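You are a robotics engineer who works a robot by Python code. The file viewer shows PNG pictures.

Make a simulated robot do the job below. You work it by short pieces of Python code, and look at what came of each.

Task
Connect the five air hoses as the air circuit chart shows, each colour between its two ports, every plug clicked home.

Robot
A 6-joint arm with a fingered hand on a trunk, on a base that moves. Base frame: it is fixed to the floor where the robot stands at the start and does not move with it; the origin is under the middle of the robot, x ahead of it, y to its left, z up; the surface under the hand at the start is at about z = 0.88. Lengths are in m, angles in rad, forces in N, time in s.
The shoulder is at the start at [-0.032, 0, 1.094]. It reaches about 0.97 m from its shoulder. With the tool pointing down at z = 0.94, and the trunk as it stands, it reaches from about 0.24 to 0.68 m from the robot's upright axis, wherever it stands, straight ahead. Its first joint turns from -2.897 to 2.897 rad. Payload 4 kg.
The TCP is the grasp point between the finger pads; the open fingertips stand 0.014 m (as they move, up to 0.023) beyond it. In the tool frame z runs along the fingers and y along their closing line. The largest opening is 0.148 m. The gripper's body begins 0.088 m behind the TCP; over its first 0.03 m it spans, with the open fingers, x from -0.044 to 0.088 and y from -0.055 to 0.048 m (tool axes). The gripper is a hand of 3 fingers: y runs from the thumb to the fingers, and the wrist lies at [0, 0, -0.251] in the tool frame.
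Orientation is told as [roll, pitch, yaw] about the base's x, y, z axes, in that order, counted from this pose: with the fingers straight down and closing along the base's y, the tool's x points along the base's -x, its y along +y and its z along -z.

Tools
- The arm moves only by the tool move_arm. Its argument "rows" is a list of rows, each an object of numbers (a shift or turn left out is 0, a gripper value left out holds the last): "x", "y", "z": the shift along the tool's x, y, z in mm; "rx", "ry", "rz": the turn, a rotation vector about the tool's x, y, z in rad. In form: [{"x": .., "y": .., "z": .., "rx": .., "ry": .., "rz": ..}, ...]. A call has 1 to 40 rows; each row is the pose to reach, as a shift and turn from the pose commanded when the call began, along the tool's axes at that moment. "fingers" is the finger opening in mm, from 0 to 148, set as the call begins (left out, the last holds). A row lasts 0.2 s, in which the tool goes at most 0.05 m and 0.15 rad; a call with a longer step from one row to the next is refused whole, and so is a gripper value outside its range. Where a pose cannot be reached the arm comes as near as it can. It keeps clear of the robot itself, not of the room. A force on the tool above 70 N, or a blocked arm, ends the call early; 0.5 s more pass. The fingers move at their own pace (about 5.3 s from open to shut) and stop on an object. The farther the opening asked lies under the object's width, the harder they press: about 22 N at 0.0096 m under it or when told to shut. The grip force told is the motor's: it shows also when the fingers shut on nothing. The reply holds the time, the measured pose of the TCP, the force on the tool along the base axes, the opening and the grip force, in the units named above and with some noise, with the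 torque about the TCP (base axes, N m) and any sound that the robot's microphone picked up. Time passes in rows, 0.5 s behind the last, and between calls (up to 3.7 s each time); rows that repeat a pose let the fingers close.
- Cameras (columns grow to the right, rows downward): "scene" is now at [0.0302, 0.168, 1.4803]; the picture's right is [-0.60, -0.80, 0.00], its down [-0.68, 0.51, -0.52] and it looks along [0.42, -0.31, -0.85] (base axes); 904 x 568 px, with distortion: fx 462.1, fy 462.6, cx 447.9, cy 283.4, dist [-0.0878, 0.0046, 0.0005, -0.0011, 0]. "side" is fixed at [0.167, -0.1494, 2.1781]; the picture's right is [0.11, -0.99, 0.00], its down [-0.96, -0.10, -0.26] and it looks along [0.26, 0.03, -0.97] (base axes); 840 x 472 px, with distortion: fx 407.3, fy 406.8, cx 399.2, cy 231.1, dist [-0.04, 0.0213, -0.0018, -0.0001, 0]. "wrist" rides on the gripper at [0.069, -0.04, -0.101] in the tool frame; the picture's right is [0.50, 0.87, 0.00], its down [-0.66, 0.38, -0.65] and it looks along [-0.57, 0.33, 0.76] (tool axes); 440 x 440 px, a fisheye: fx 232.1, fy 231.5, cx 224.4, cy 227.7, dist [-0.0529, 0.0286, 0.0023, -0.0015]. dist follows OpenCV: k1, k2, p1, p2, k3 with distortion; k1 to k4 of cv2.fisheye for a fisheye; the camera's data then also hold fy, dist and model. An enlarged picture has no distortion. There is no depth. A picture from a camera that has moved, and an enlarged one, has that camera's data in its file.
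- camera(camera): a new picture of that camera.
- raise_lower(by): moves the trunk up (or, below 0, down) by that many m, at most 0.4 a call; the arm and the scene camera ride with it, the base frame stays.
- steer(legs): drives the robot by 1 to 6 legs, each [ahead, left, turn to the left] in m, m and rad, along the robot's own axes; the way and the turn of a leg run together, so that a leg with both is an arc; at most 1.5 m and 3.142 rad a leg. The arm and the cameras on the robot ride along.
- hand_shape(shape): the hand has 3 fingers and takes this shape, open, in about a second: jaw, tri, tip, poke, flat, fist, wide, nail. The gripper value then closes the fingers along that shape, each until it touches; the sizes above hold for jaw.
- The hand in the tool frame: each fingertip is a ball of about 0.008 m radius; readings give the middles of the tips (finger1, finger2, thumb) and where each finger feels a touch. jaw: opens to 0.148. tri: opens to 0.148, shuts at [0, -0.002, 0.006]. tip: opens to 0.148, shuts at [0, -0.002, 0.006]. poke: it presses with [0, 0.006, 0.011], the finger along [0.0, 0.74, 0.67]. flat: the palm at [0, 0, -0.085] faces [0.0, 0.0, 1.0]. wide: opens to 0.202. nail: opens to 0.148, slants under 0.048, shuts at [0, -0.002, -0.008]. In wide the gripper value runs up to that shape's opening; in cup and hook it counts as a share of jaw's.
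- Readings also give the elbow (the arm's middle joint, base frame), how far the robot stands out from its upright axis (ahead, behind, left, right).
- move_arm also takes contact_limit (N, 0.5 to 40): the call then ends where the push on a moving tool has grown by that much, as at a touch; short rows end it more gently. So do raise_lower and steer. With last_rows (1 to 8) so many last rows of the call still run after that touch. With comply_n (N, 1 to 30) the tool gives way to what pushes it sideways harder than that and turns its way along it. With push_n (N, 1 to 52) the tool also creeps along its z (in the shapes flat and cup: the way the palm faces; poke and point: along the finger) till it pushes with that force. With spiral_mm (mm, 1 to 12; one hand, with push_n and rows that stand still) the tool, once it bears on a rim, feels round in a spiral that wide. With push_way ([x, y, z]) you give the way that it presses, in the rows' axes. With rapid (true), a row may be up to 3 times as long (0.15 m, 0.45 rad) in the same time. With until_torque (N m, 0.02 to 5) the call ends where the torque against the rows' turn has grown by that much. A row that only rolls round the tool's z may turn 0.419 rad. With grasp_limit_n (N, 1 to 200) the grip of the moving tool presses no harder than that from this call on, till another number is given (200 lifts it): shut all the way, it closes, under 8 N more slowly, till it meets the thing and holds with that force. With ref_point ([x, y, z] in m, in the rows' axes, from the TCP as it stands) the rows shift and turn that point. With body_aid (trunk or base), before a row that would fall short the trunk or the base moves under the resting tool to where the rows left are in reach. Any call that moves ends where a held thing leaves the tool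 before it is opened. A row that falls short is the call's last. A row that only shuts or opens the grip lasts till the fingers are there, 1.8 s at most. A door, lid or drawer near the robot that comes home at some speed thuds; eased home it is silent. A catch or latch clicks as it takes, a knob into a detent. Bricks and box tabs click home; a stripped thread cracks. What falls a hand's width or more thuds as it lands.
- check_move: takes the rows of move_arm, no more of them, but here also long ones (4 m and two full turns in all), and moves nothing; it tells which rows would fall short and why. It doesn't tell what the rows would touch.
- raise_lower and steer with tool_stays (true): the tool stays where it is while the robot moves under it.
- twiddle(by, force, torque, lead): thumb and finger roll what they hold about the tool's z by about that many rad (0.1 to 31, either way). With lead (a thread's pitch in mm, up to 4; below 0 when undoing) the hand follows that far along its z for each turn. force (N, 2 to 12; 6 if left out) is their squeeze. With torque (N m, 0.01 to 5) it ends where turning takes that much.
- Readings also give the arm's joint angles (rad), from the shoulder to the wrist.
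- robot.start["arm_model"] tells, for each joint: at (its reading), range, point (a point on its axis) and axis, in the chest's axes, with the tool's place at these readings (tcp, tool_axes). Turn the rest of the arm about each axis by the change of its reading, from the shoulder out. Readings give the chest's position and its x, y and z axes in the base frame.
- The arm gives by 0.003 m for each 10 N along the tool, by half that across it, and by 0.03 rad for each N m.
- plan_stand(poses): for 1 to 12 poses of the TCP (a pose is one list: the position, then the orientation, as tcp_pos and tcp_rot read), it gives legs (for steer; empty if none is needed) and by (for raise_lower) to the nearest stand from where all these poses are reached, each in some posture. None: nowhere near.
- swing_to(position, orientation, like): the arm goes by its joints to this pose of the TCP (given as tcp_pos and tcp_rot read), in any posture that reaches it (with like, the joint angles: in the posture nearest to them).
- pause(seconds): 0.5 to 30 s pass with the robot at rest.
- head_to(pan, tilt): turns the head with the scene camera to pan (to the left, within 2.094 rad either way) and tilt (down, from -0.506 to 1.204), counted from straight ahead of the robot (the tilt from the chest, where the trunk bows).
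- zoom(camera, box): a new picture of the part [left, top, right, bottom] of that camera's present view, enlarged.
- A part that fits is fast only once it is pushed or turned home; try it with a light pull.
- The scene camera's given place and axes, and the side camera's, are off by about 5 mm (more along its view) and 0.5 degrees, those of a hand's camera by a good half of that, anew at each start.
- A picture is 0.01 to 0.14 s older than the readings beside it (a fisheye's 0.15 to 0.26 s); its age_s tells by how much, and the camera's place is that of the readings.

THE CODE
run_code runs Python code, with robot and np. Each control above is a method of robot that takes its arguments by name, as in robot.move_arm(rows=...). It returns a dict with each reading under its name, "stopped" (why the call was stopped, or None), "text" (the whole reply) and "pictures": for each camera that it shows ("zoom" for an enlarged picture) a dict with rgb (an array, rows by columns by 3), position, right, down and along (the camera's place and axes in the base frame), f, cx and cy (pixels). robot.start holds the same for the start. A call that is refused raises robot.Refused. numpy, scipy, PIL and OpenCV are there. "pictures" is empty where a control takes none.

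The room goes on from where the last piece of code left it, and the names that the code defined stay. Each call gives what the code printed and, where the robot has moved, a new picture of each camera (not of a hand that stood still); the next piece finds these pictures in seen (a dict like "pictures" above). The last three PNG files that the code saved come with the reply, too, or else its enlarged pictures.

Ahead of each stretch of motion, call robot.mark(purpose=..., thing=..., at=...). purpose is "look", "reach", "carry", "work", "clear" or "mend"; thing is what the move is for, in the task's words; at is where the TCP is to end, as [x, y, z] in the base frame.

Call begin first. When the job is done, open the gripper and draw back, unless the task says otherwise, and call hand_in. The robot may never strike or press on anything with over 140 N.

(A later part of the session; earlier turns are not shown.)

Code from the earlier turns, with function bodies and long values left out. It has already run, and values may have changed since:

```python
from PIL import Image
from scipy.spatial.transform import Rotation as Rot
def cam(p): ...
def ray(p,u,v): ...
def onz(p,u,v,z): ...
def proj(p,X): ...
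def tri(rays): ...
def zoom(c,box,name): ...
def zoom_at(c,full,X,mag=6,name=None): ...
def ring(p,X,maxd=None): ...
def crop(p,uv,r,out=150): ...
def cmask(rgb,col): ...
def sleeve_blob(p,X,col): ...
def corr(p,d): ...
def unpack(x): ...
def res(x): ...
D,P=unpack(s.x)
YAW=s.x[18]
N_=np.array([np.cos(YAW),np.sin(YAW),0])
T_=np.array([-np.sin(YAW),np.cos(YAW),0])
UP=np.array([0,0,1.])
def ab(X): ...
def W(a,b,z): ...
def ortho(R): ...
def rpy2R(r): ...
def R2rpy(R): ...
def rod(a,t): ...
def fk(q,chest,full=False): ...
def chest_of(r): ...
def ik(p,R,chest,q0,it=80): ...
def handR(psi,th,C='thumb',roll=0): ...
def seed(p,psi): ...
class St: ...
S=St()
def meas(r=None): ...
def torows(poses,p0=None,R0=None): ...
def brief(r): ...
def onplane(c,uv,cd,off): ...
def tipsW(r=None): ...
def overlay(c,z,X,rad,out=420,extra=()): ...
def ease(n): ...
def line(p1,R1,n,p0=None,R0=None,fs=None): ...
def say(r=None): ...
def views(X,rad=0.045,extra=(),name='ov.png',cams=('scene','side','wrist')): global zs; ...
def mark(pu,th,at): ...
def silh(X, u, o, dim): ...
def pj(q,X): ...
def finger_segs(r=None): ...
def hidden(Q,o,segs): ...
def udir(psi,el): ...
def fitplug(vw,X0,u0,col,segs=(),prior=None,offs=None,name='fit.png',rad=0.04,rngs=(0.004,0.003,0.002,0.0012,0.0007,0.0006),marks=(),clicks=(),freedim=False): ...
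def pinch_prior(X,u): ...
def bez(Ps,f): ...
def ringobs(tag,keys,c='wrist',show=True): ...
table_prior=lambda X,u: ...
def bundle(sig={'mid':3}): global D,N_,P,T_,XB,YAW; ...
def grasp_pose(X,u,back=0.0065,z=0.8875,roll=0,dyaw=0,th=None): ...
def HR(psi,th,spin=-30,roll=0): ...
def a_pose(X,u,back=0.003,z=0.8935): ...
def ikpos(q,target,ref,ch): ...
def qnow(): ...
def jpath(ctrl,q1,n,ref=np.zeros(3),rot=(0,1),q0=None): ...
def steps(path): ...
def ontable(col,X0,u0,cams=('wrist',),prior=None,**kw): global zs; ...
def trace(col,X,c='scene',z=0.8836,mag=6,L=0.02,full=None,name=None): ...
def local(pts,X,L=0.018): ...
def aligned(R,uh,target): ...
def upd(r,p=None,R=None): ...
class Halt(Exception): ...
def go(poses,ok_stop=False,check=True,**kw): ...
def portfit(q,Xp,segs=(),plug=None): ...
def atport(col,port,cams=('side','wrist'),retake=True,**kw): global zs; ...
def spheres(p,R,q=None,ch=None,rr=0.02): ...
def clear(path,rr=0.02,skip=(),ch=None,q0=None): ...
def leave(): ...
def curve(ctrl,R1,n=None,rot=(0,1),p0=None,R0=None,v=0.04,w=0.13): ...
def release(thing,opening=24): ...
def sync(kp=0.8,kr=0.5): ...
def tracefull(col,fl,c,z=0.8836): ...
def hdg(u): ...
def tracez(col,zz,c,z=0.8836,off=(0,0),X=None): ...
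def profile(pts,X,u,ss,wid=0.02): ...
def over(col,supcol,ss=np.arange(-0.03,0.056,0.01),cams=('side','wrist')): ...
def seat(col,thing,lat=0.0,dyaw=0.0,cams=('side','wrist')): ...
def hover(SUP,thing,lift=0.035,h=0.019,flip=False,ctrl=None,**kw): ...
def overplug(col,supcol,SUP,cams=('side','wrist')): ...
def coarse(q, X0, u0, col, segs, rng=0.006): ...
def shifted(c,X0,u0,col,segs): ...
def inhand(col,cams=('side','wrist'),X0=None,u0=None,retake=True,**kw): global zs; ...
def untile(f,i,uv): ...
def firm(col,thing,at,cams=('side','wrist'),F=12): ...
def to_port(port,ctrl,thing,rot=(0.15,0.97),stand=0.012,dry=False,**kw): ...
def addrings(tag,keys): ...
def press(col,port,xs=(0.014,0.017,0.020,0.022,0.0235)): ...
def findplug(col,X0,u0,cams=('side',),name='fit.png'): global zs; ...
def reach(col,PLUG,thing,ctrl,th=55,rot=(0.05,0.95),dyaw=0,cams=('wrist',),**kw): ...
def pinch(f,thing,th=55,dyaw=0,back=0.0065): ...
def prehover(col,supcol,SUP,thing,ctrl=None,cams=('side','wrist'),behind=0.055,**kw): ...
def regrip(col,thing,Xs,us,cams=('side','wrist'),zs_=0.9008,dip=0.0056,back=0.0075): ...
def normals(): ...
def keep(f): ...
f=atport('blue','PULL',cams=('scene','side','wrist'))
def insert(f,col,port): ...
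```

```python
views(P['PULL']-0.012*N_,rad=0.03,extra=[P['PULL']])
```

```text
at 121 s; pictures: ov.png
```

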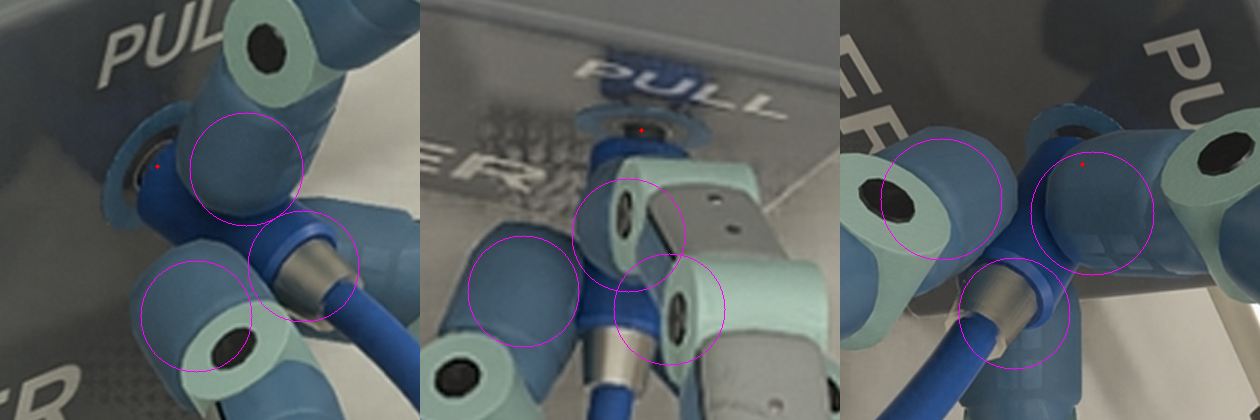

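```python
def press(col,port,xs=(0.014,0.017,0.020,0.022,0.0235),lim=30):
    pface=S.pface; R0=S.R.copy()
    r=go([(pface+N_*x,R0) for x in xs],contact_limit=lim,grasp_limit_n=30,ok_stop=True); say(); dep=(meas()[0]-pface)@N_; print('depth',dep)
    if 'snap' not in r['text'] and 'click' not in r['text']: raise Halt('no click')
    r=go([(pface+N_*(dep+x),R0) for x in (0.0,-0.003,-0.0052)],ok_stop=True)
    print('pull',ab(np.array(r['contact_force'])),'depth',(meas()[0]-pface)@N_,r['stopped'])
    if np.array(r['contact_force'])@N_<2.5: raise Halt('pull weak')
try: press('blue','PULL',xs=(0.025,0.0265,0.028),lim=15)
finally: views(P['PULL']-0.012*N_,rad=0.03,extra=[P['PULL']])
```

```text
t: 122.3
tcp_pos: [0.5053, -0.4927, 0.9392]
tcp_rot: [0.866, 0.909, -2.117]
contact_force: [-17.7, 3.0, 3.1]
wrist_torque: [-0.03, -0.15, 0.01]
width: 0.0127
gripper_force: 21.8
fingertips: [[0.0093, 0.0048, 0.0037], [-0.0132, 0.0037, 0.0048], [0.0004, -0.0127, 0.0055]]
touch: [[0.0052, 0.0066, 0.0089], [-0.0082, 0.0025, 0.0043], [-0.001, -0.0066, 0.0039]]
joint angles: [1.012, 0.895, 0.0, 1.435, -1.398, -1.025, 1.859]
heard: snap
tips ab [[0.559, -0.4386, 0.9473], [0.5536, -0.45, 0.9286], [0.5526, -0.4289, 0.9314]]
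depth 0.019931313362936645
pull [ 4.8946 -1.7241  1.4   ] depth 0.018400190502096205 None
at 123 s; pictures: scene, wrist, side, ov.png
```

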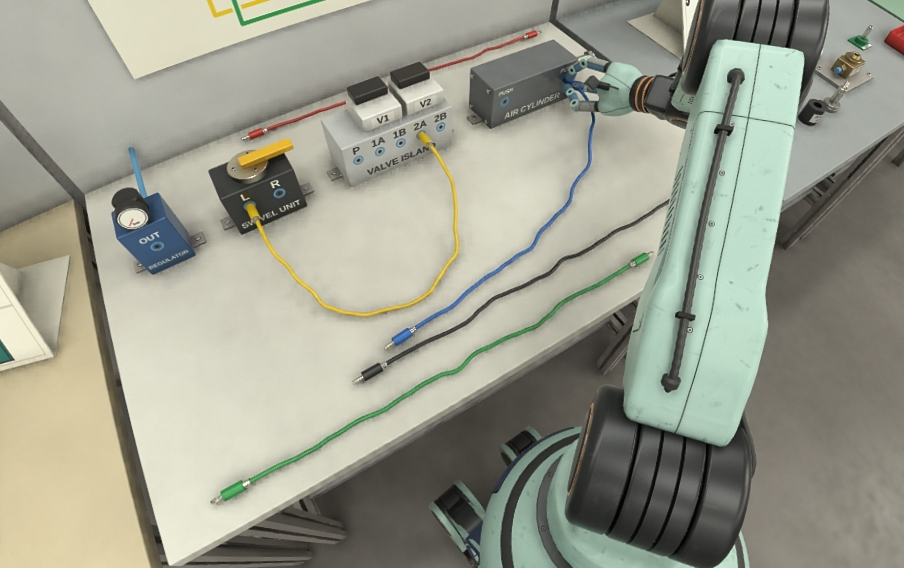

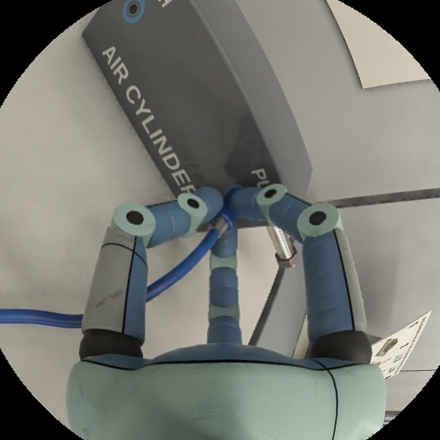

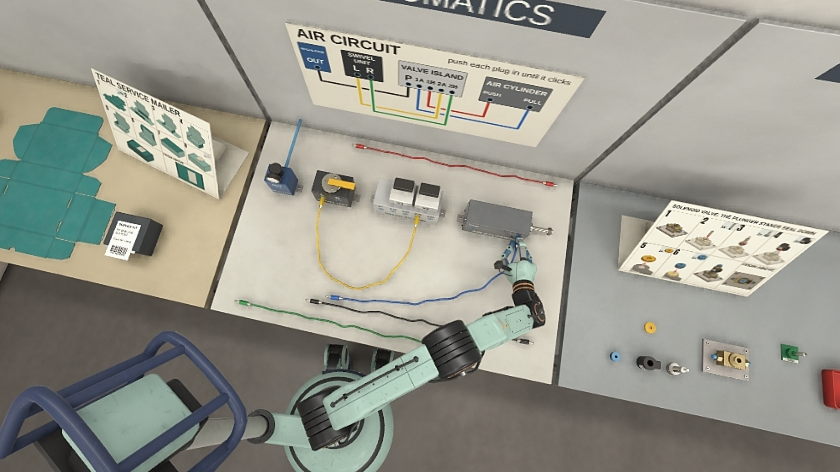

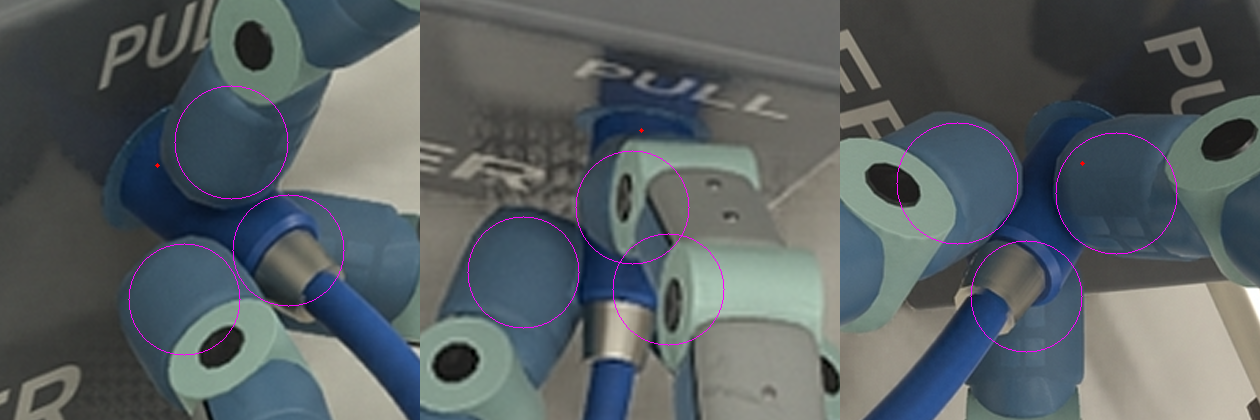

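```python
PLUG=findplug('blue',onz(corr(seen['scene'],D['scene']),401,336,0.8872),T_,('side','scene'),name='fit0.png')
print(ab(findplug('blue',PLUG['X'],PLUG['u'],('side',),name=None)['X']),ab(findplug('blue',PLUG['X'],PLUG['u'],('scene',),name=None)['X']))
py=trace('yellow',W(0.345,0.06,0.884),mag=4); py2=trace('yellow',W(0.345,0.06,0.884),c='side')
for b in np.arange(0.0,0.12,0.015):
    X,u=local(py,W(0.345,b,0.8836)); X2,u2=local(py2,W(0.345,b,0.8836)); print(ab(X),hdg(u),ab(X2),hdg(u2))
def seated(pairs,cams=('scene','side')):
    tl=[]
    for col,port in pairs:
        vw=[]
        for c in cams:
            z=zoom_at(c,robot.camera(camera=c)['pictures'][c],P[port]-0.01*N_); vw.append(corr(z,D[c]))
        tl.append(np.vstack([crop(q,pj(q,P[port]-0.012*N_)[0],0.028*q['f']/((P[port]-q['position'])@q['along']),240)[0] for q in vw]))
    Image.fromarray(np.hstack(tl)).save('seated.png')
seated([('yellow','L'),('yellow','2A'),('blue','PULL')])
```

```text
on table [0.2733 0.083  0.8872] [-0.1043  0.9945  0.0018] [-0.0005  0.0002  0.0001 -0.0002] [51, 43]
on table [0.2731 0.0833 0.8872] [-0.0997  0.995   0.0064] [-0.0001  0.0001] [51]
on table [0.2737 0.0826 0.8872] [-0.1045  0.9945 -0.0018] [-0.      0.0003] [43]
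[0.2731 0.0833 0.8872] [0.2737 0.0826 0.8872]
[ 0.3308 -0.0086  0.8836] 121.1 [ 0.3299 -0.0086  0.8836] 120.2
Traceback (most recent call last):
  File "code67", line 6, in <module>
    X,u=local(py,W(0.345,b,0.8836)); X2,u2=local(py2,W(0.345,b,0.8836)); print(ab(X),hdg(u),ab(X2),hdg(u2))
        ~~~~~^^^^^^^^^^^^^^^^^^^^^^
  File "code32", line 14, in local
    k=pts[np.linalg.norm(pts[:,:2]-X[:2],axis=1)<L]; m=k.mean(0); u=np.linalg.svd(k-m,full_matrices=False)[2][0]; X=m+u*((X-m)@u)
                                                                    ~~~~~~~~~~~~~~~~~~~~~~~~~~~~~~~~~~~~~~~~~^^^
IndexError: index 0 is out of bounds for axis 0 with size 0
at 123 s; pictures: fit0.png
```

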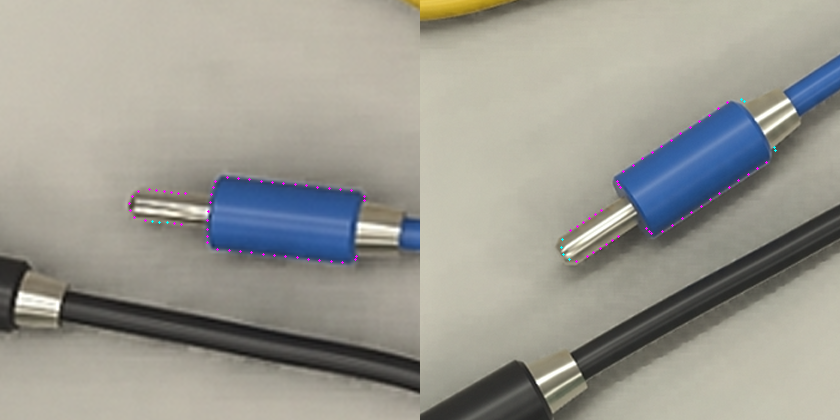

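```python
def local(pts,X,L=0.018):
    X=pts[np.argmin(np.linalg.norm(pts[:,:2]-X[:2],axis=1))]
    for _ in range(2):
        k=pts[np.linalg.norm(pts[:,:2]-X[:2],axis=1)<L]; m=k.mean(0); u=np.linalg.svd(k-m,full_matrices=False)[2][0]; X=m+u*((X-m)@u)
    return X,u*np.sign(u@T_)
for b in np.arange(-0.015,0.13,0.015):
    X,u=local(py,W(0.32,b,0.8836)); X2,u2=local(py2,X); print(ab(X),hdg(u),ab(X2),hdg(u2))
def seated(pairs,cams=('scene','side')):
    tl=[]
    for col,port in pairs:
        vw=[]
        for c in cams:
            z=zoom_at(c,robot.camera(camera=c)['pictures'][c],P[port]-0.01*N_); vw.append(corr(z,D[c]))
        tl.append(np.vstack([crop(q,pj(q,P[port]-0.012*N_)[0],0.028*q['f']/((P[port]-q['position'])@q['along']),240)[0] for q in vw]))
    Image.fromarray(np.hstack(tl)).save('seated.png')
seated([('yellow','L'),('yellow','2A'),('blue','PULL')])
zoom('side',[280,240,420,320],'hose')
```

```text
[ 0.3311 -0.009   0.8836] 121.1 [ 0.3303 -0.0094  0.8836] 120.2
[0.3242 0.003  0.8836] 119.6 [0.3236 0.0027 0.8836] 118.6
[0.319  0.0146 0.8836] 108.6 [0.3187 0.0147 0.8836] 107.2
[0.3157 0.0298 0.8836] 95.2 [0.3158 0.0298 0.8836] 94.5
[0.3157 0.045  0.8836] 84.9 [0.3159 0.045  0.8836] 85.0
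[0.3185 0.0604 0.8836] 74.7 [0.3185 0.0606 0.8836] 75.6
[0.3225 0.0743 0.8836] 72.5 [0.3222 0.074  0.8836] 73.5
[0.3264 0.0884 0.8836] 76.2 [0.326  0.0882 0.8836] 76.5
[0.3305 0.1027 0.8836] 72.3 [0.3301 0.1029 0.8836] 73.0
[0.3344 0.1118 0.8836] 62.5 [0.3337 0.112  0.8836] 64.6
at 123 s; pictures: seated.png, hose.png
```

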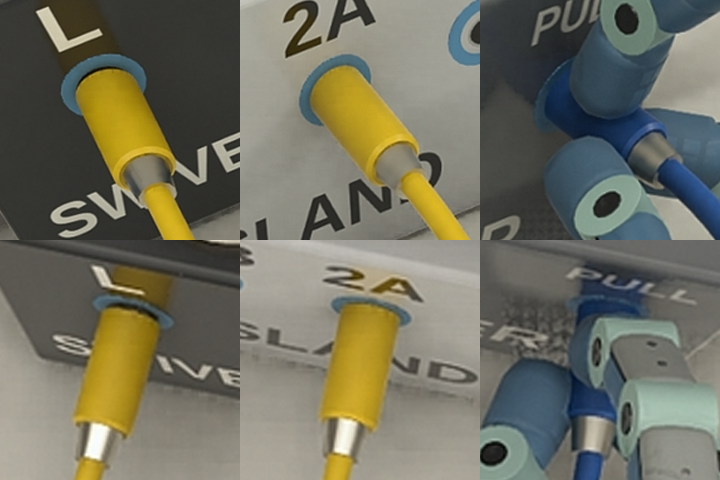

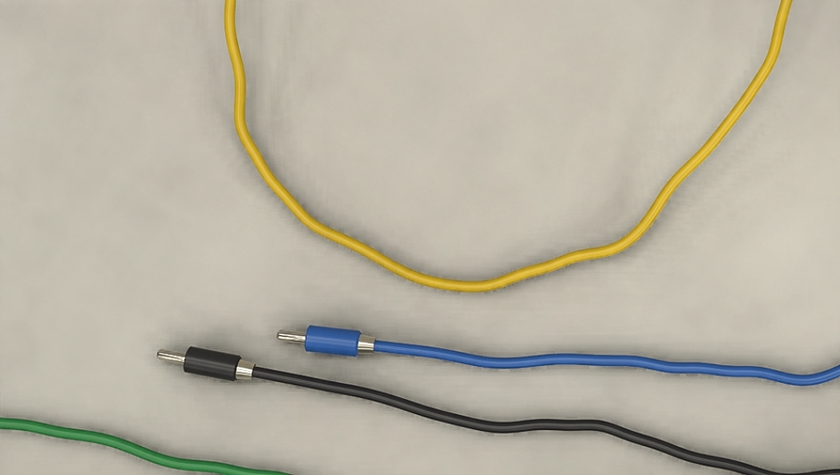

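```python
def depth(col,port,cams=('scene','side'),name=None,ref=None):
    vw=[]
    for c in cams:
        z=zoom_at(c,robot.camera(camera=c)['pictures'][c],P[port]-0.01*N_); q,o,n=portfit(corr(z,D[c]),P[ref or port]); vw.append(q)
    X0=P[port]-0.0147*N_
    f=fitplug(vw,X0,N_,col,(),lambda X,u:[(X-X0)@T_/0.0003,(X-X0)[2]/0.0003,u@T_/0.01,u[2]/0.01],offs=[0.0002]*len(vw),rngs=(0.002,0.0012,0.0009,0.0009),name=name,rad=0.03,marks=[P[port]])
    print(port,'gap mm',round(((P[port]-f['X'])@N_-0.0137)*1000,1),np.round(ab(f['X']-P[port])*1000,1),f['n'])
depth('yellow','L',name='fit0.png',ref='R'); depth('yellow','2A',name='fit1.png',ref='1B')
```

```text
L gap mm 1.5 [-15.2  -0.   -0.1] [36, 34]
2A gap mm 0.4 [-14.1   0.    0. ] [35, 33]
at 123 s; pictures: fit0.png, fit1.png
```

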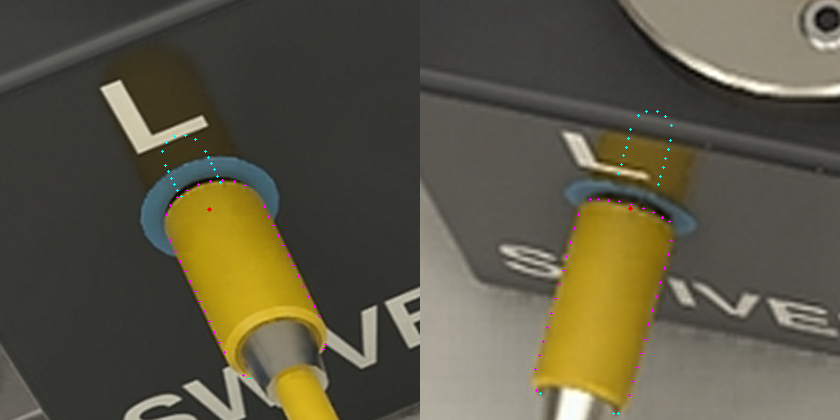

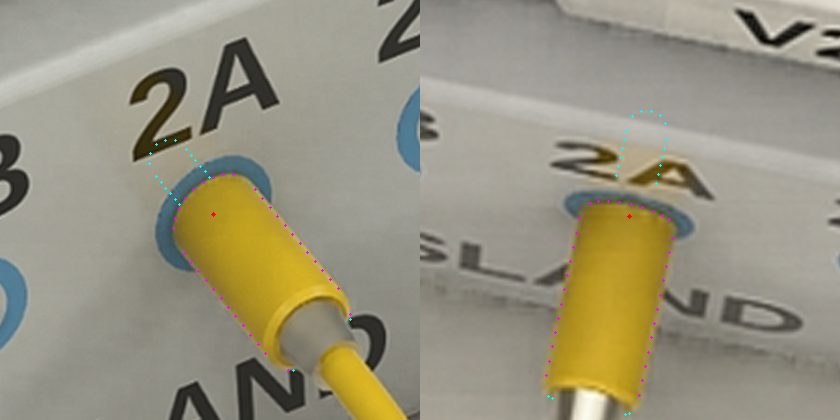

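```python
A=np.array([ab(x) for x in py[::5]]); k=(A[:,1]>-0.06)&(A[:,1]<0.15)&(A[:,0]<0.4); co=np.polyfit(A[k,1],A[k,0],2)
print([(round(b,3),round((ab(local(py,W(0.32,b,0.8836),0.008)[0])[0]-np.polyval(co,b))*1000,1)) for b in np.arange(0.02,0.11,0.01).tolist()])
r=release('blue hose plug in port PULL'); sync()
f=reach('blue',PLUG,'blue hose, left plug',[S.p+0.04*UP-0.03*N_,W(0.50,-0.1,1.0),W(0.42,0.09,0.99)],th=51,rot=(0.05,0.82),cams=('scene','wrist'))
print(ab(ontable('blue',PLUG['X'],PLUG['u'],('wrist',),name=None)['X']))
views(PLUG['X']+0.005*UP,cams=('scene','wrist'),extra=[PLUG['X']])
depth('blue','PULL',ref='PUSH')
```

```text
[(0.02, np.float64(-2.2)), (0.03, np.float64(-2.0)), (0.04, np.float64(-1.6)), (0.05, np.float64(-0.6)), (0.06, np.float64(0.8)), (0.07, np.float64(2.1)), (0.08, np.float64(2.7)), (0.09, np.float64(1.6)), (0.1, np.float64(-0.6))]
sync mm [ 0.6 -1.3 -0.3] [-0.    -0.005 -0.003]
clear {'cyl': (0.0268, 'f10', 0), 'table': (0.0083, 'f20', 24)} steps [0.039 0.12 ] 
 q min [ 0.43  0.34  0.    1.51 -2.21 -1.32  1.26] max [ 1.05  0.81  0.    2.36 -1.44 -1.05  1.89]
t: 130.3
tcp_pos: [0.279, 0.0497, 0.9088]
tcp_rot: [0.558, 0.734, -0.822]
contact_force: [0.0, -0.4, 0.2]
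wrist_torque: [0.01, -0.01, 0.0]
width: 0.0261
gripper_force: 0.1
fingertips: [[0.0176, 0.0101, 0.006], [-0.0182, 0.01, 0.0052], [0.0, -0.0199, 0.0061]]
joint angles: [0.436, 0.401, 0.0, 2.363, -2.114, -1.058, 1.253]
tips ab [[0.2708, 0.0944, 0.9208], [0.2907, 0.0762, 0.8973], [0.2558, 0.0738, 0.8971]]
sync mm [-1.3  0.3 -0. ] [-0.004 -0.003 -0.003]
on table [0.2713 0.0817 0.8871] [-0.107   0.9943  0.0032] [-0.0018 -0.0013 -0.0001 -0.    ] [33, 11]
on table [0.2688 0.0805 0.8871] [-0.0978  0.9952 -0.0018] [-0. -0.] [36]
[0.2688 0.0805 0.8871]
PULL gap mm -0.0 [-13.7   0.   -0. ] [0, 34]
at 130 s; pictures: scene, wrist, side, fit.png, ov.png
```

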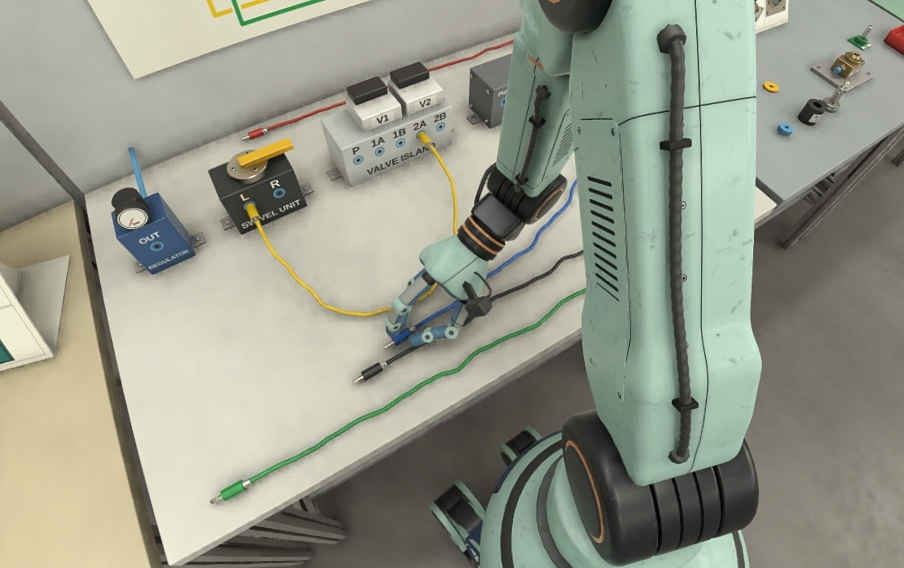

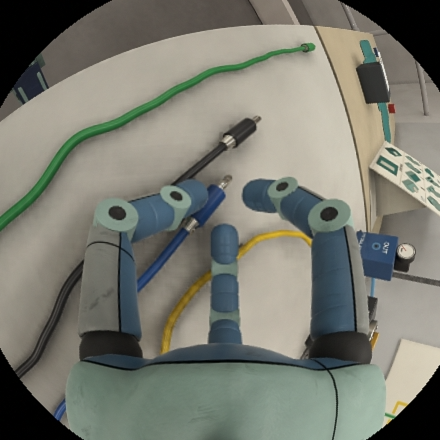

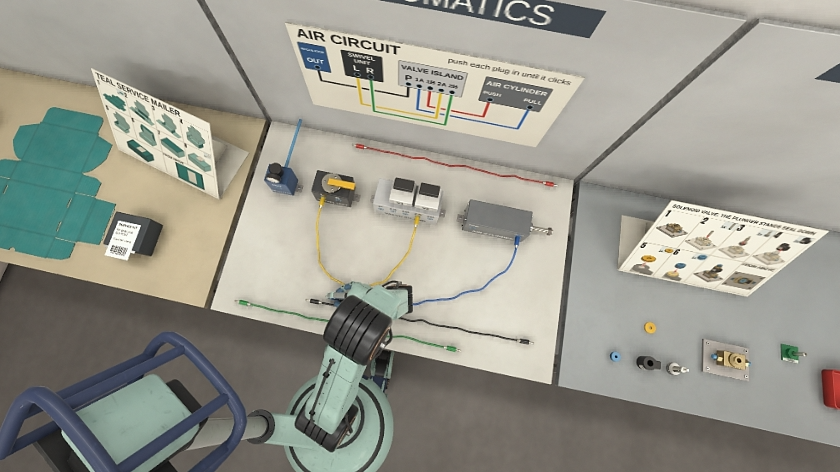

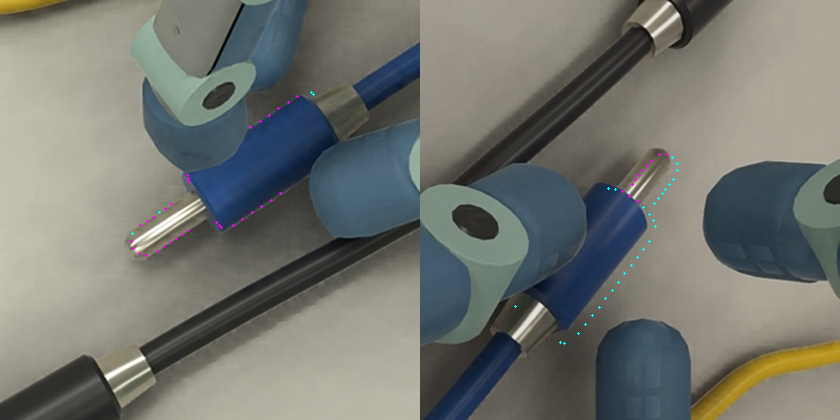

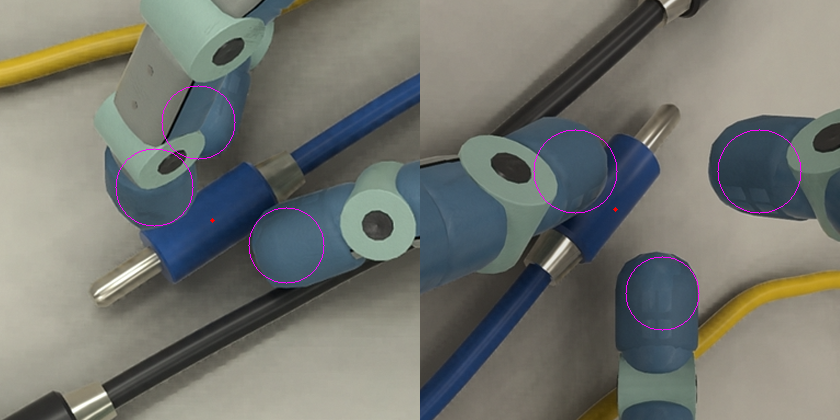

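```python
def curve(ctrl,R1,n=None,rot=(0,1),p0=None,R0=None,v=0.04,w=0.13):
    p0=S.p if p0 is None else p0; R0=S.R if R0 is None else R0
    wv=Rot.from_matrix(R0.T@R1).as_rotvec(); fs=np.linspace(0,1,200); pts=np.array([bez([p0]+list(ctrl),f) for f in fs])
    s_=np.r_[0,np.cumsum(np.linalg.norm(np.diff(pts,axis=0),axis=1))]
    if n is None: n=int(np.ceil(max(4,1.65*s_[-1]/v,1.5*np.linalg.norm(wv)/(rot[1]-rot[0])/w/0.93,np.sqrt(9*s_[-1]/0.012))))
    out=[]
    for t in np.arange(1,n+1)/n:
        f=6*t**2-8*t**3+3*t**4; g=np.clip((t/0.93-rot[0])/(rot[1]-rot[0]),0,1); g=g*g*(3-2*g)
        out.append((bez([p0]+list(ctrl),np.interp(f*s_[-1],s_,fs)),R0@Rot.from_rotvec(wv*g).as_matrix()))
    return out
f1=ontable('blue',PLUG['X'],PLUG['u'],('scene',),name=None)
PLUG['X']=f1['X']-0.0008*N_-0.0003*T_
pinch(PLUG,'blue hose, left plug',th=51,back=0.006)
def hosehover(col,supcol,Xs,us,thing,ctrl=None,cams=('scene','wrist'),**kw):
    ps,Rs=grasp_pose(Xs,us,back=0.007,z=0.8885); pe=ps+0.014*UP
    mark('carry',thing,pe)
    path=curve((ctrl or [S.p+0.03*UP])+[pe+0.015*UP,pe],Rs,**kw); clear(path,rr=0.015)
    r=go(path); say(); sync(); normals()
    return over(col,supcol,cams=cams)
Xs,us=local(py,W(0.318,0.058,0.8836)); us=udir(YAW+np.radians(80),0)
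f=hosehover('blue','yellow',Xs,us,'blue hose, left plug',cams=('scene','side','wrist'))
```

```text
on table [0.2737 0.0823 0.8872] [-0.1083  0.9941  0.0016] [-0.0001  0.0003] [30]
down [-1.7, 0.2, 10.8] [[0.2712, 0.0929, 0.9119], [0.2908, 0.0774, 0.8898], [0.2587, 0.0716, 0.8896]]
t: 132.4
tcp_pos: [0.2791, 0.049, 0.898]
tcp_rot: [0.552, 0.744, -0.824]
contact_force: [-0.2, -0.2, 2.5]
mean force: [-1.2, -0.56, 6.63]
wrist_torque: [-0.06, 0.03, 0.0]
width: 0.0148
gripper_force: 3.6
fingertips: [[0.0115, 0.0058, 0.004], [-0.0115, 0.0089, 0.0053], [0.0004, -0.0134, 0.0046]]
touch: [-, [-0.0103, 0.0041, 0.0061], [-0.004, -0.0107, 0.0095]]
joint angles: [0.435, 0.44, 0.0, 2.353, -2.108, -1.051, 1.237]
tips ab [[0.271, 0.0874, 0.9055], [0.2862, 0.0785, 0.8903], [0.2611, 0.0748, 0.8902]]
clear {'table': (0.0035, 'thumb0', 0)} steps [0.015 0.057] 
 q min [ 0.44  0.39  0.    2.33 -2.1  -1.11  1.24] max [ 0.54  0.45  0.    2.36 -1.92 -1.05  1.29]
t: 134.3
tcp_pos: [0.3198, 0.0215, 0.911]
tcp_rot: [0.616, 0.792, -1.059]
contact_force: [-0.1, 0.7, -0.7]
wrist_torque: [-0.01, 0.01, 0.01]
width: 0.0141
gripper_force: 3.4
fingertips: [[0.0098, 0.0064, 0.0039], [-0.0119, 0.0083, 0.0062], [-0.0002, -0.0148, 0.0061]]
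touch: [-, [-0.0091, 0.0031, 0.0062], [-0.0035, -0.0107, 0.0067]]
joint angles: [0.534, 0.447, 0.0, 2.351, -1.925, -1.1, 1.255]
tips ab [[0.3185, 0.0627, 0.9183], [0.3293, 0.0523, 0.9023], [0.3037, 0.0559, 0.9014]]
sync mm [-0.7  1.7 -0.4] [0.002 0.001 0.004]
contact elevations [None, -1, -11] AB dist 0.0259 C r 0.0117
plug [0.3174 0.0617 0.9015] u [0.1988 0.9797 0.0274] tip [0.3233 0.0912 0.9023] ahead of pinch 7.6 above -0.6 off [-0.0002 -0.0016  0.0022 -0.0015 -0.     -0.0001] [24, 12, 18] | hand [-0.0023 -0.0016  0.0126] [0.5031 0.3196 0.803 ]
scene [(-30.0, -3.5, 3.5), (0.0, 1.2, 5.6), (10.0, 0.6, 4.7), (20.0, -1.5, 6.3), (30.0, -2.0, 6.4), (40.0, -2.1, 6.5), (50.0, -3.0, 6.5)]
side [(-20.0, 2.8, 0.9), (40.0, -1.2, 5.7), (50.0, -1.9, 5.9)]
wrist [(-30.0, -1.8, 6.9), (20.0, -0.3, 4.2), (30.0, -1.9, 6.1), (40.0, -2.1, 6.4), (50.0, -2.8, 6.1)]
at 134 s; pictures: scene, wrist, side, fit.png
```

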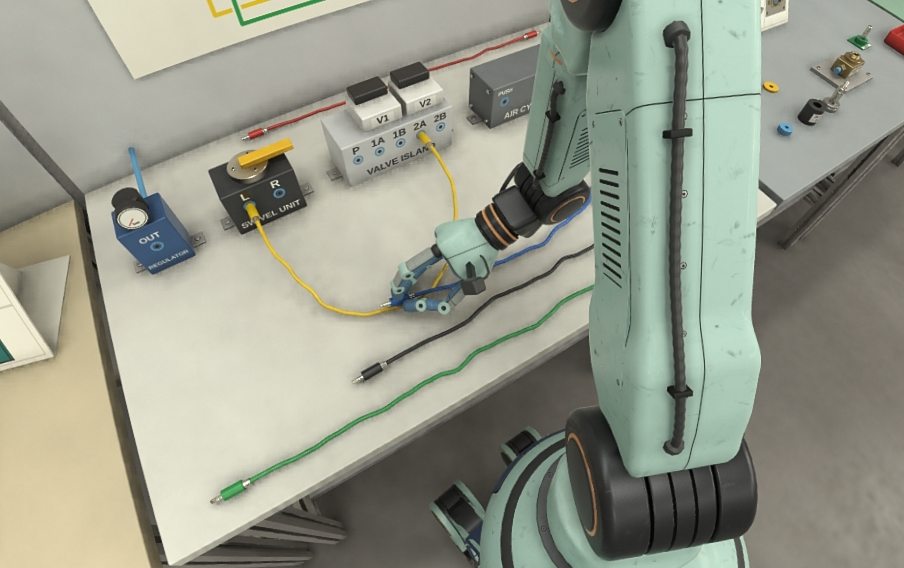

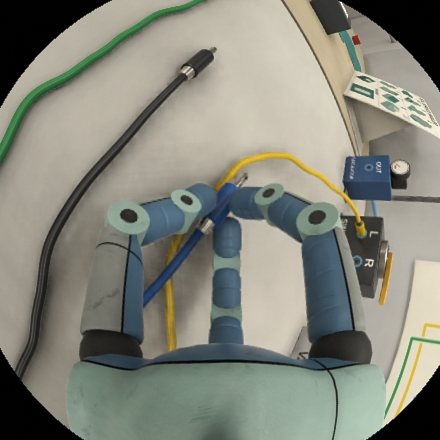

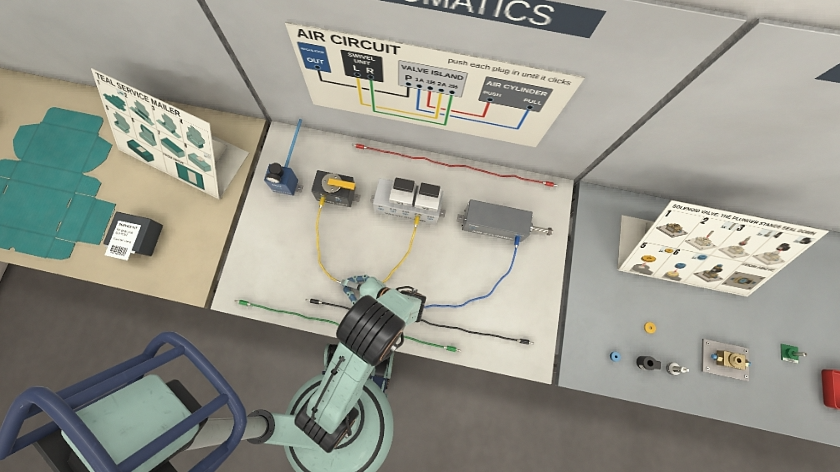

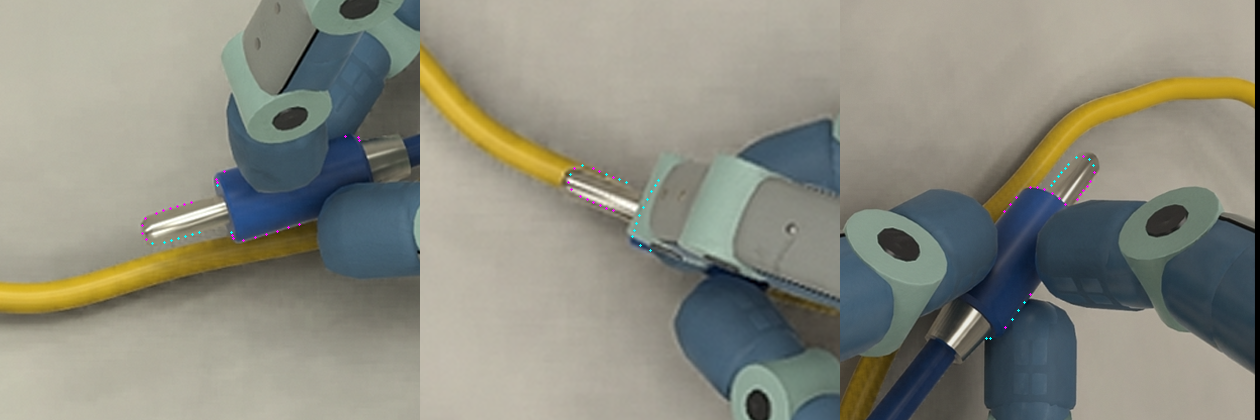

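```python
def hoseregrip(col,thing,lat=0.0,fwd=0.0,cams=('scene','wrist')):
    t=tipsW(); m=(t[1]+t[2])/2; p,R=meas(); u=R[:,2]*[1,1,0]; u/=np.linalg.norm(u); l=np.cross(UP,u)
    p2=S.p+lat*l+(0.8935-m[2])*UP; p3=p2+fwd*u; p3[2]=0.8960
    mark('work',thing,p3)
    r=go(line(p2,S.R,3,fs=[0.45,0.85,1])); print('rest',r['contact_force'],r['gripper_force'])
    r=go(line(p3,S.R,3,fs=[0.4,0.8,1]),fingers=18,ok_stop=True); say()
    p,R=meas(); return inhand(col,cams,X0=p+R@np.array([0.001,0.0008,0.012]),u0=R@np.array([0.497,0.287,0.819]),name='fit1.png')
f=hoseregrip('blue','blue hose, left plug',lat=0.0007)
```

```text
rest [-0.9, 0.2, -0.1] 2.5
t: 136.3
tcp_pos: [0.3216, 0.0204, 0.8986]
tcp_rot: [0.617, 0.791, -1.058]
contact_force: [-1.5, 0.8, 3.6]
wrist_torque: [0.05, 0.03, -0.04]
width: 0.018
gripper_force: 0.1
fingertips: [[0.0109, 0.0071, 0.005], [-0.014, 0.0105, 0.0059], [-0.0004, -0.0159, 0.0045]]
touch: [[0.0065, 0.0039, 0.0081], [-0.0169, 0.0069, 0.0099], [-0.0048, -0.0164, 0.013]]
joint angles: [0.529, 0.487, 0.0, 2.344, -1.904, -1.087, 1.218]
tips ab [[0.3207, 0.0634, 0.9064], [0.334, 0.0502, 0.8895], [0.3044, 0.0534, 0.8893]]
plug [0.3201 0.0625 0.8906] u [0.146  0.9883 0.0442] tip [0.3245 0.0922 0.8919] ahead of pinch 10.7 above 0.7 off [ 0.0007 -0.0012 -0.     -0.    ] [32, 29] | hand [-0.0006  0.      0.0133] [0.5413 0.2802 0.7928]
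at 137 s; pictures: scene, wrist, side, fit1.png
```

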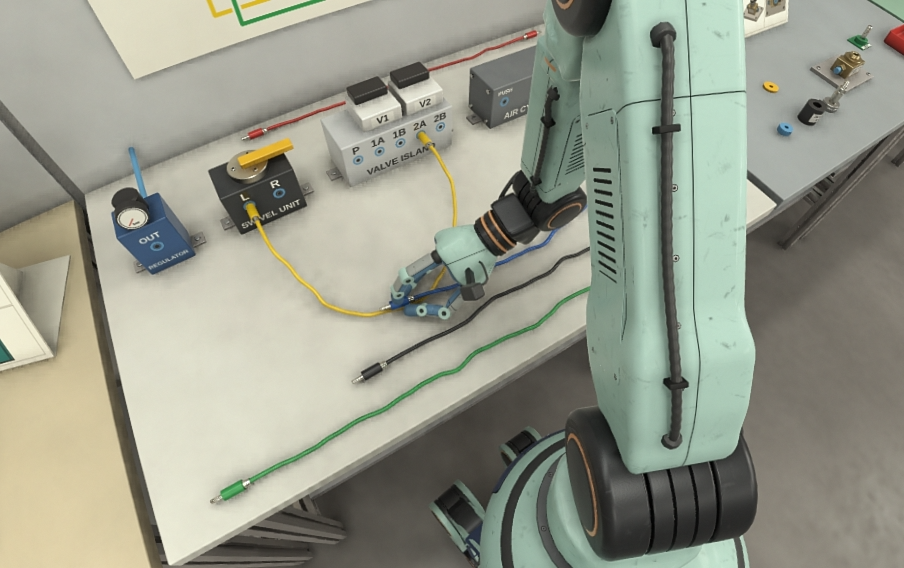

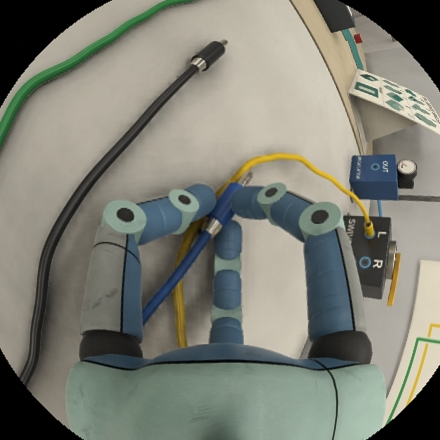

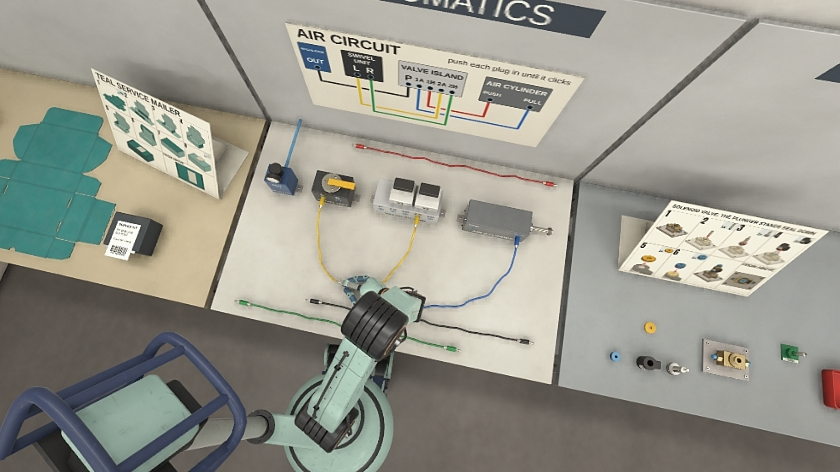

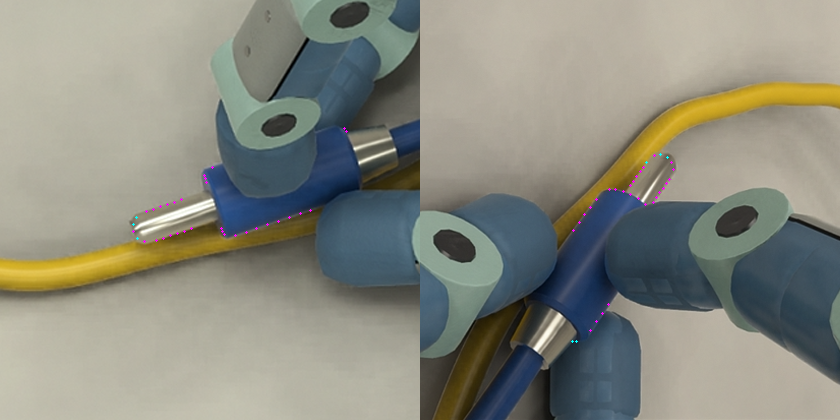

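```python
r=go([(S.p-0.002*UP,S.R)]); say()
f=inhand('blue',('scene','wrist'),X0=f['X'],u0=f['u'],name='fit1.png')
if f['deep']>0.0022:
    f=firm('blue','blue hose, left plug',P['1A']-0.05*N_,cams=('scene','side','wrist')); normals()
```

```text
t: 138.5
tcp_pos: [0.3213, 0.0199, 0.8984]
tcp_rot: [0.623, 0.796, -1.055]
contact_force: [0.2, 2.5, 10.6]
wrist_torque: [0.11, 0.02, 0.02]
width: 0.0174
gripper_force: 0.0
fingertips: [[0.0109, 0.006, 0.0041], [-0.014, 0.0105, 0.0059], [-0.0004, -0.0159, 0.0045]]
touch: [[0.0073, 0.0039, 0.0098], [-0.0193, 0.0083, 0.0093], [-0.0038, -0.015, 0.0143]]
joint angles: [0.532, 0.49, 0.0, 2.344, -1.904, -1.091, 1.215]
tips ab [[0.3194, 0.0619, 0.9063], [0.3337, 0.0497, 0.8893], [0.3042, 0.053, 0.8891]]
plug [0.3203 0.0613 0.8909] u [0.162  0.9856 0.0479] tip [0.3252 0.0909 0.8924] ahead of pinch 10.1 above 1.2 off [ 0.0002 -0.0006 -0.     -0.    ] [31, 21] | hand [-0.0009  0.0005  0.0124] [0.5321 0.2921 0.7947]
at 139 s; pictures: scene, wrist, side, fit1.png
```

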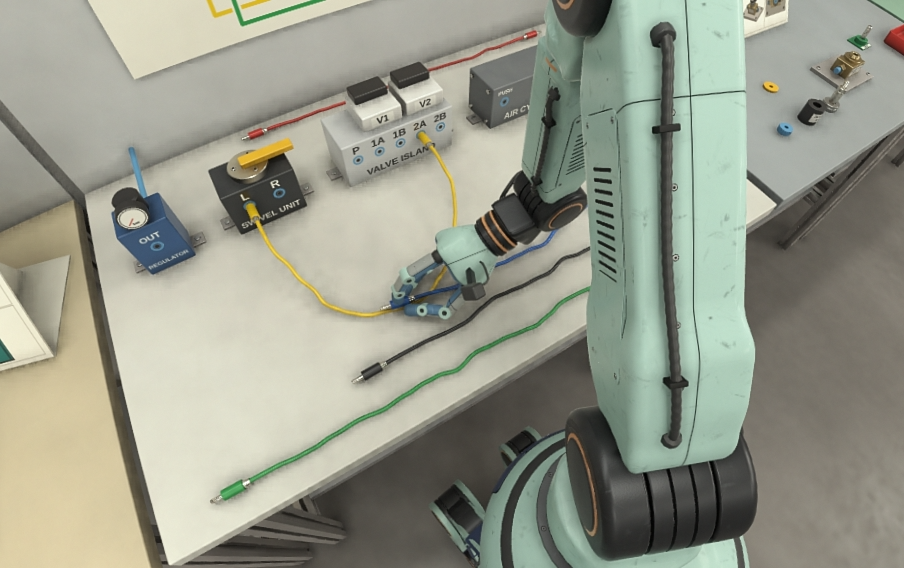

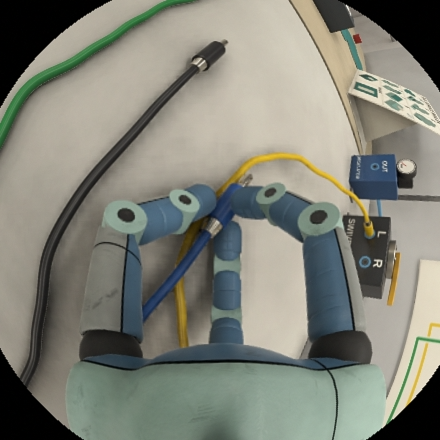

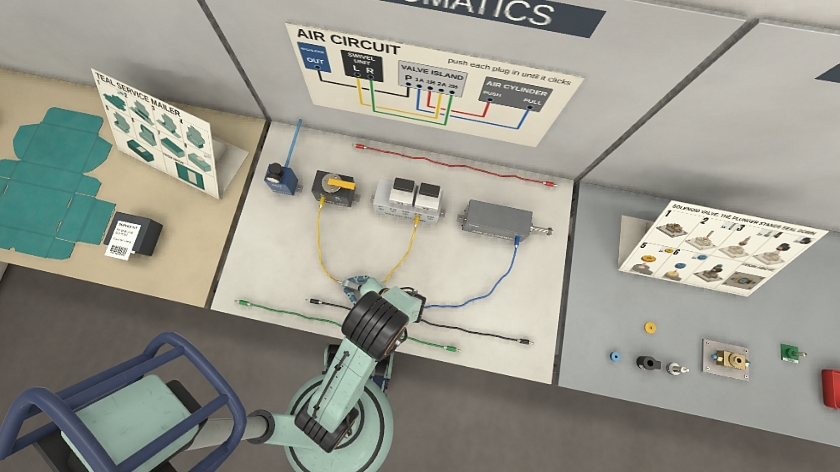

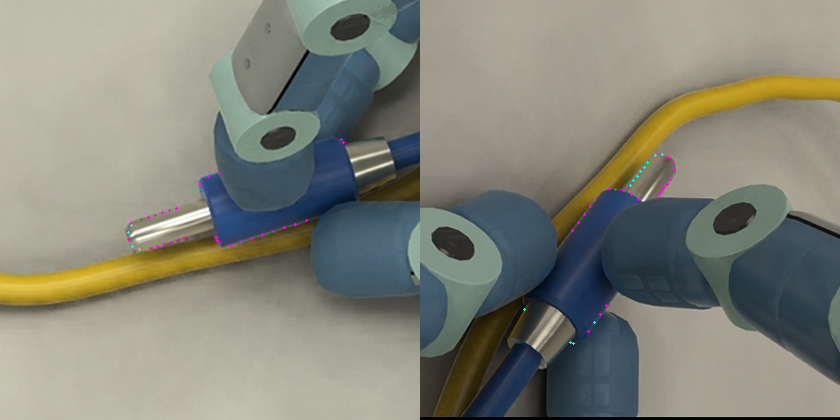

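```python
f=over('blue','yellow',ss=np.arange(-0.04,0.05,0.005),cams=('scene','side','wrist'))
```

```text
plug [0.3202 0.0611 0.891 ] u [0.1585 0.986  0.0514] tip [0.325  0.0908 0.8925] ahead of pinch 9.9 above 1.3 off [-0.     -0.0006 -0.001   0.0015 -0.     -0.    ] [31, 12, 22] | hand [-0.0008  0.0004  0.0123] [0.5362 0.2905 0.7926]
scene [(-40.0, 2.2, 3.0), (-35.0, 2.8, 4.5), (-30.0, 3.6, 5.8), (-25.0, 4.4, 5.5), (-20.0, 3.3, 4.5), (-15.0, 2.9, 1.9), (-5.0, 5.2, 2.1), (0.0, 6.4, 4.3), (5.0, 6.1, 3.8), (10.0, 5.6, 3.4), (15.0, 3.5, 6.2), (20.0, 2.7, 6.2), (25.0, 2.0, 6.3), (30.0, 1.4, 6.4), (35.0, 1.1, 6.4), (40.0, 0.5, 6.4), (45.0, -0.3, 6.6)]
side [(-25.0, 4.7, 2.4), (-20.0, 5.2, 2.9), (15.0, 1.6, 2.1), (20.0, 1.3, 2.5), (25.0, 1.0, 2.1), (30.0, -0.9, 4.9), (35.0, -1.8, 5.7), (40.0, -2.3, 5.8), (45.0, -3.2, 5.9)]
wrist [(-40.0, 2.7, 4.1), (-35.0, 3.1, 5.8), (-30.0, 3.9, 6.7), (-25.0, 5.1, 6.8), (-20.0, 4.5, 7.4), (-15.0, 3.1, 5.0), (5.0, 5.7, 4.2), (10.0, 5.3, 3.9), (15.0, 4.8, 3.4), (20.0, 3.6, 4.5), (25.0, 2.1, 6.1), (30.0, 1.6, 6.2), (35.0, 1.1, 6.4), (40.0, 0.5, 6.3), (45.0, -0.5, 6.2)]
at 139 s; pictures: fit.png
```

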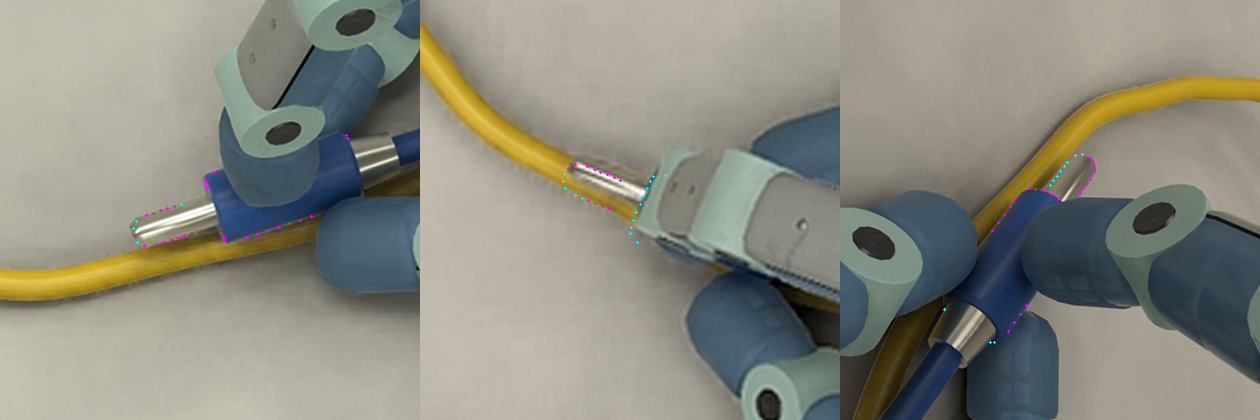

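```python
r=go([(S.p,S.R)],fingers=12,grasp_limit_n=3); say(); normals()
f=over('blue','yellow',ss=np.arange(-0.03,0.03,0.005),cams=('scene','wrist'))
```

```text
t: 139.3
tcp_pos: [0.3201, 0.0202, 0.8982]
tcp_rot: [0.618, 0.794, -1.055]
contact_force: [-1.4, 0.7, 8.4]
mean force: [-0.39, 1.37, 9.07]
wrist_torque: [0.1, 0.07, 0.03]
width: 0.015
gripper_force: 3.0
fingertips: [[0.0121, 0.0071, 0.0048], [-0.0133, 0.0091, 0.0062], [-0.0007, -0.0144, 0.0047]]
touch: [[0.0086, 0.0051, 0.0117], [-0.0087, 0.0037, 0.0052], [-0.0045, -0.013, 0.0113]]
joint angles: [0.534, 0.492, 0.0, 2.344, -1.908, -1.091, 1.216]
tips ab [[0.3187, 0.0635, 0.907], [0.331, 0.0504, 0.8889], [0.3044, 0.0533, 0.8892]]
contact elevations [-65, 13, -50] AB dist 0.0267 C r 0.014
plug [0.3186 0.0622 0.8913] u [0.1489 0.988  0.0411] tip [0.3231 0.092  0.8925] ahead of pinch 10.5 above 1.8 off [ 0.0006 -0.0017 -0.     -0.0001] [31, 29] | hand [0.0002 0.0005 0.0127] [0.5348 0.2824 0.7964]
scene [(-30.0, 3.1, 5.3), (-25.0, 3.6, 5.5), (-20.0, 2.9, 3.6), (-15.0, 2.4, 1.2), (-5.0, 4.8, 1.1), (0.0, 6.1, 3.6), (5.0, 5.7, 3.1), (10.0, 5.2, 2.8), (15.0, 2.6, 6.3), (20.0, 1.9, 6.1), (25.0, 1.4, 5.6)]
wrist [(-30.0, 3.0, 6.6), (-25.0, 4.0, 6.6), (-20.0, 3.5, 6.8), (-15.0, 2.1, 4.2), (5.0, 5.1, 3.5), (10.0, 4.8, 3.0), (15.0, 4.3, 2.5), (20.0, 3.0, 3.6), (25.0, 0.9, 6.2)]
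at 139 s; pictures: scene, wrist, side, fit.png
```

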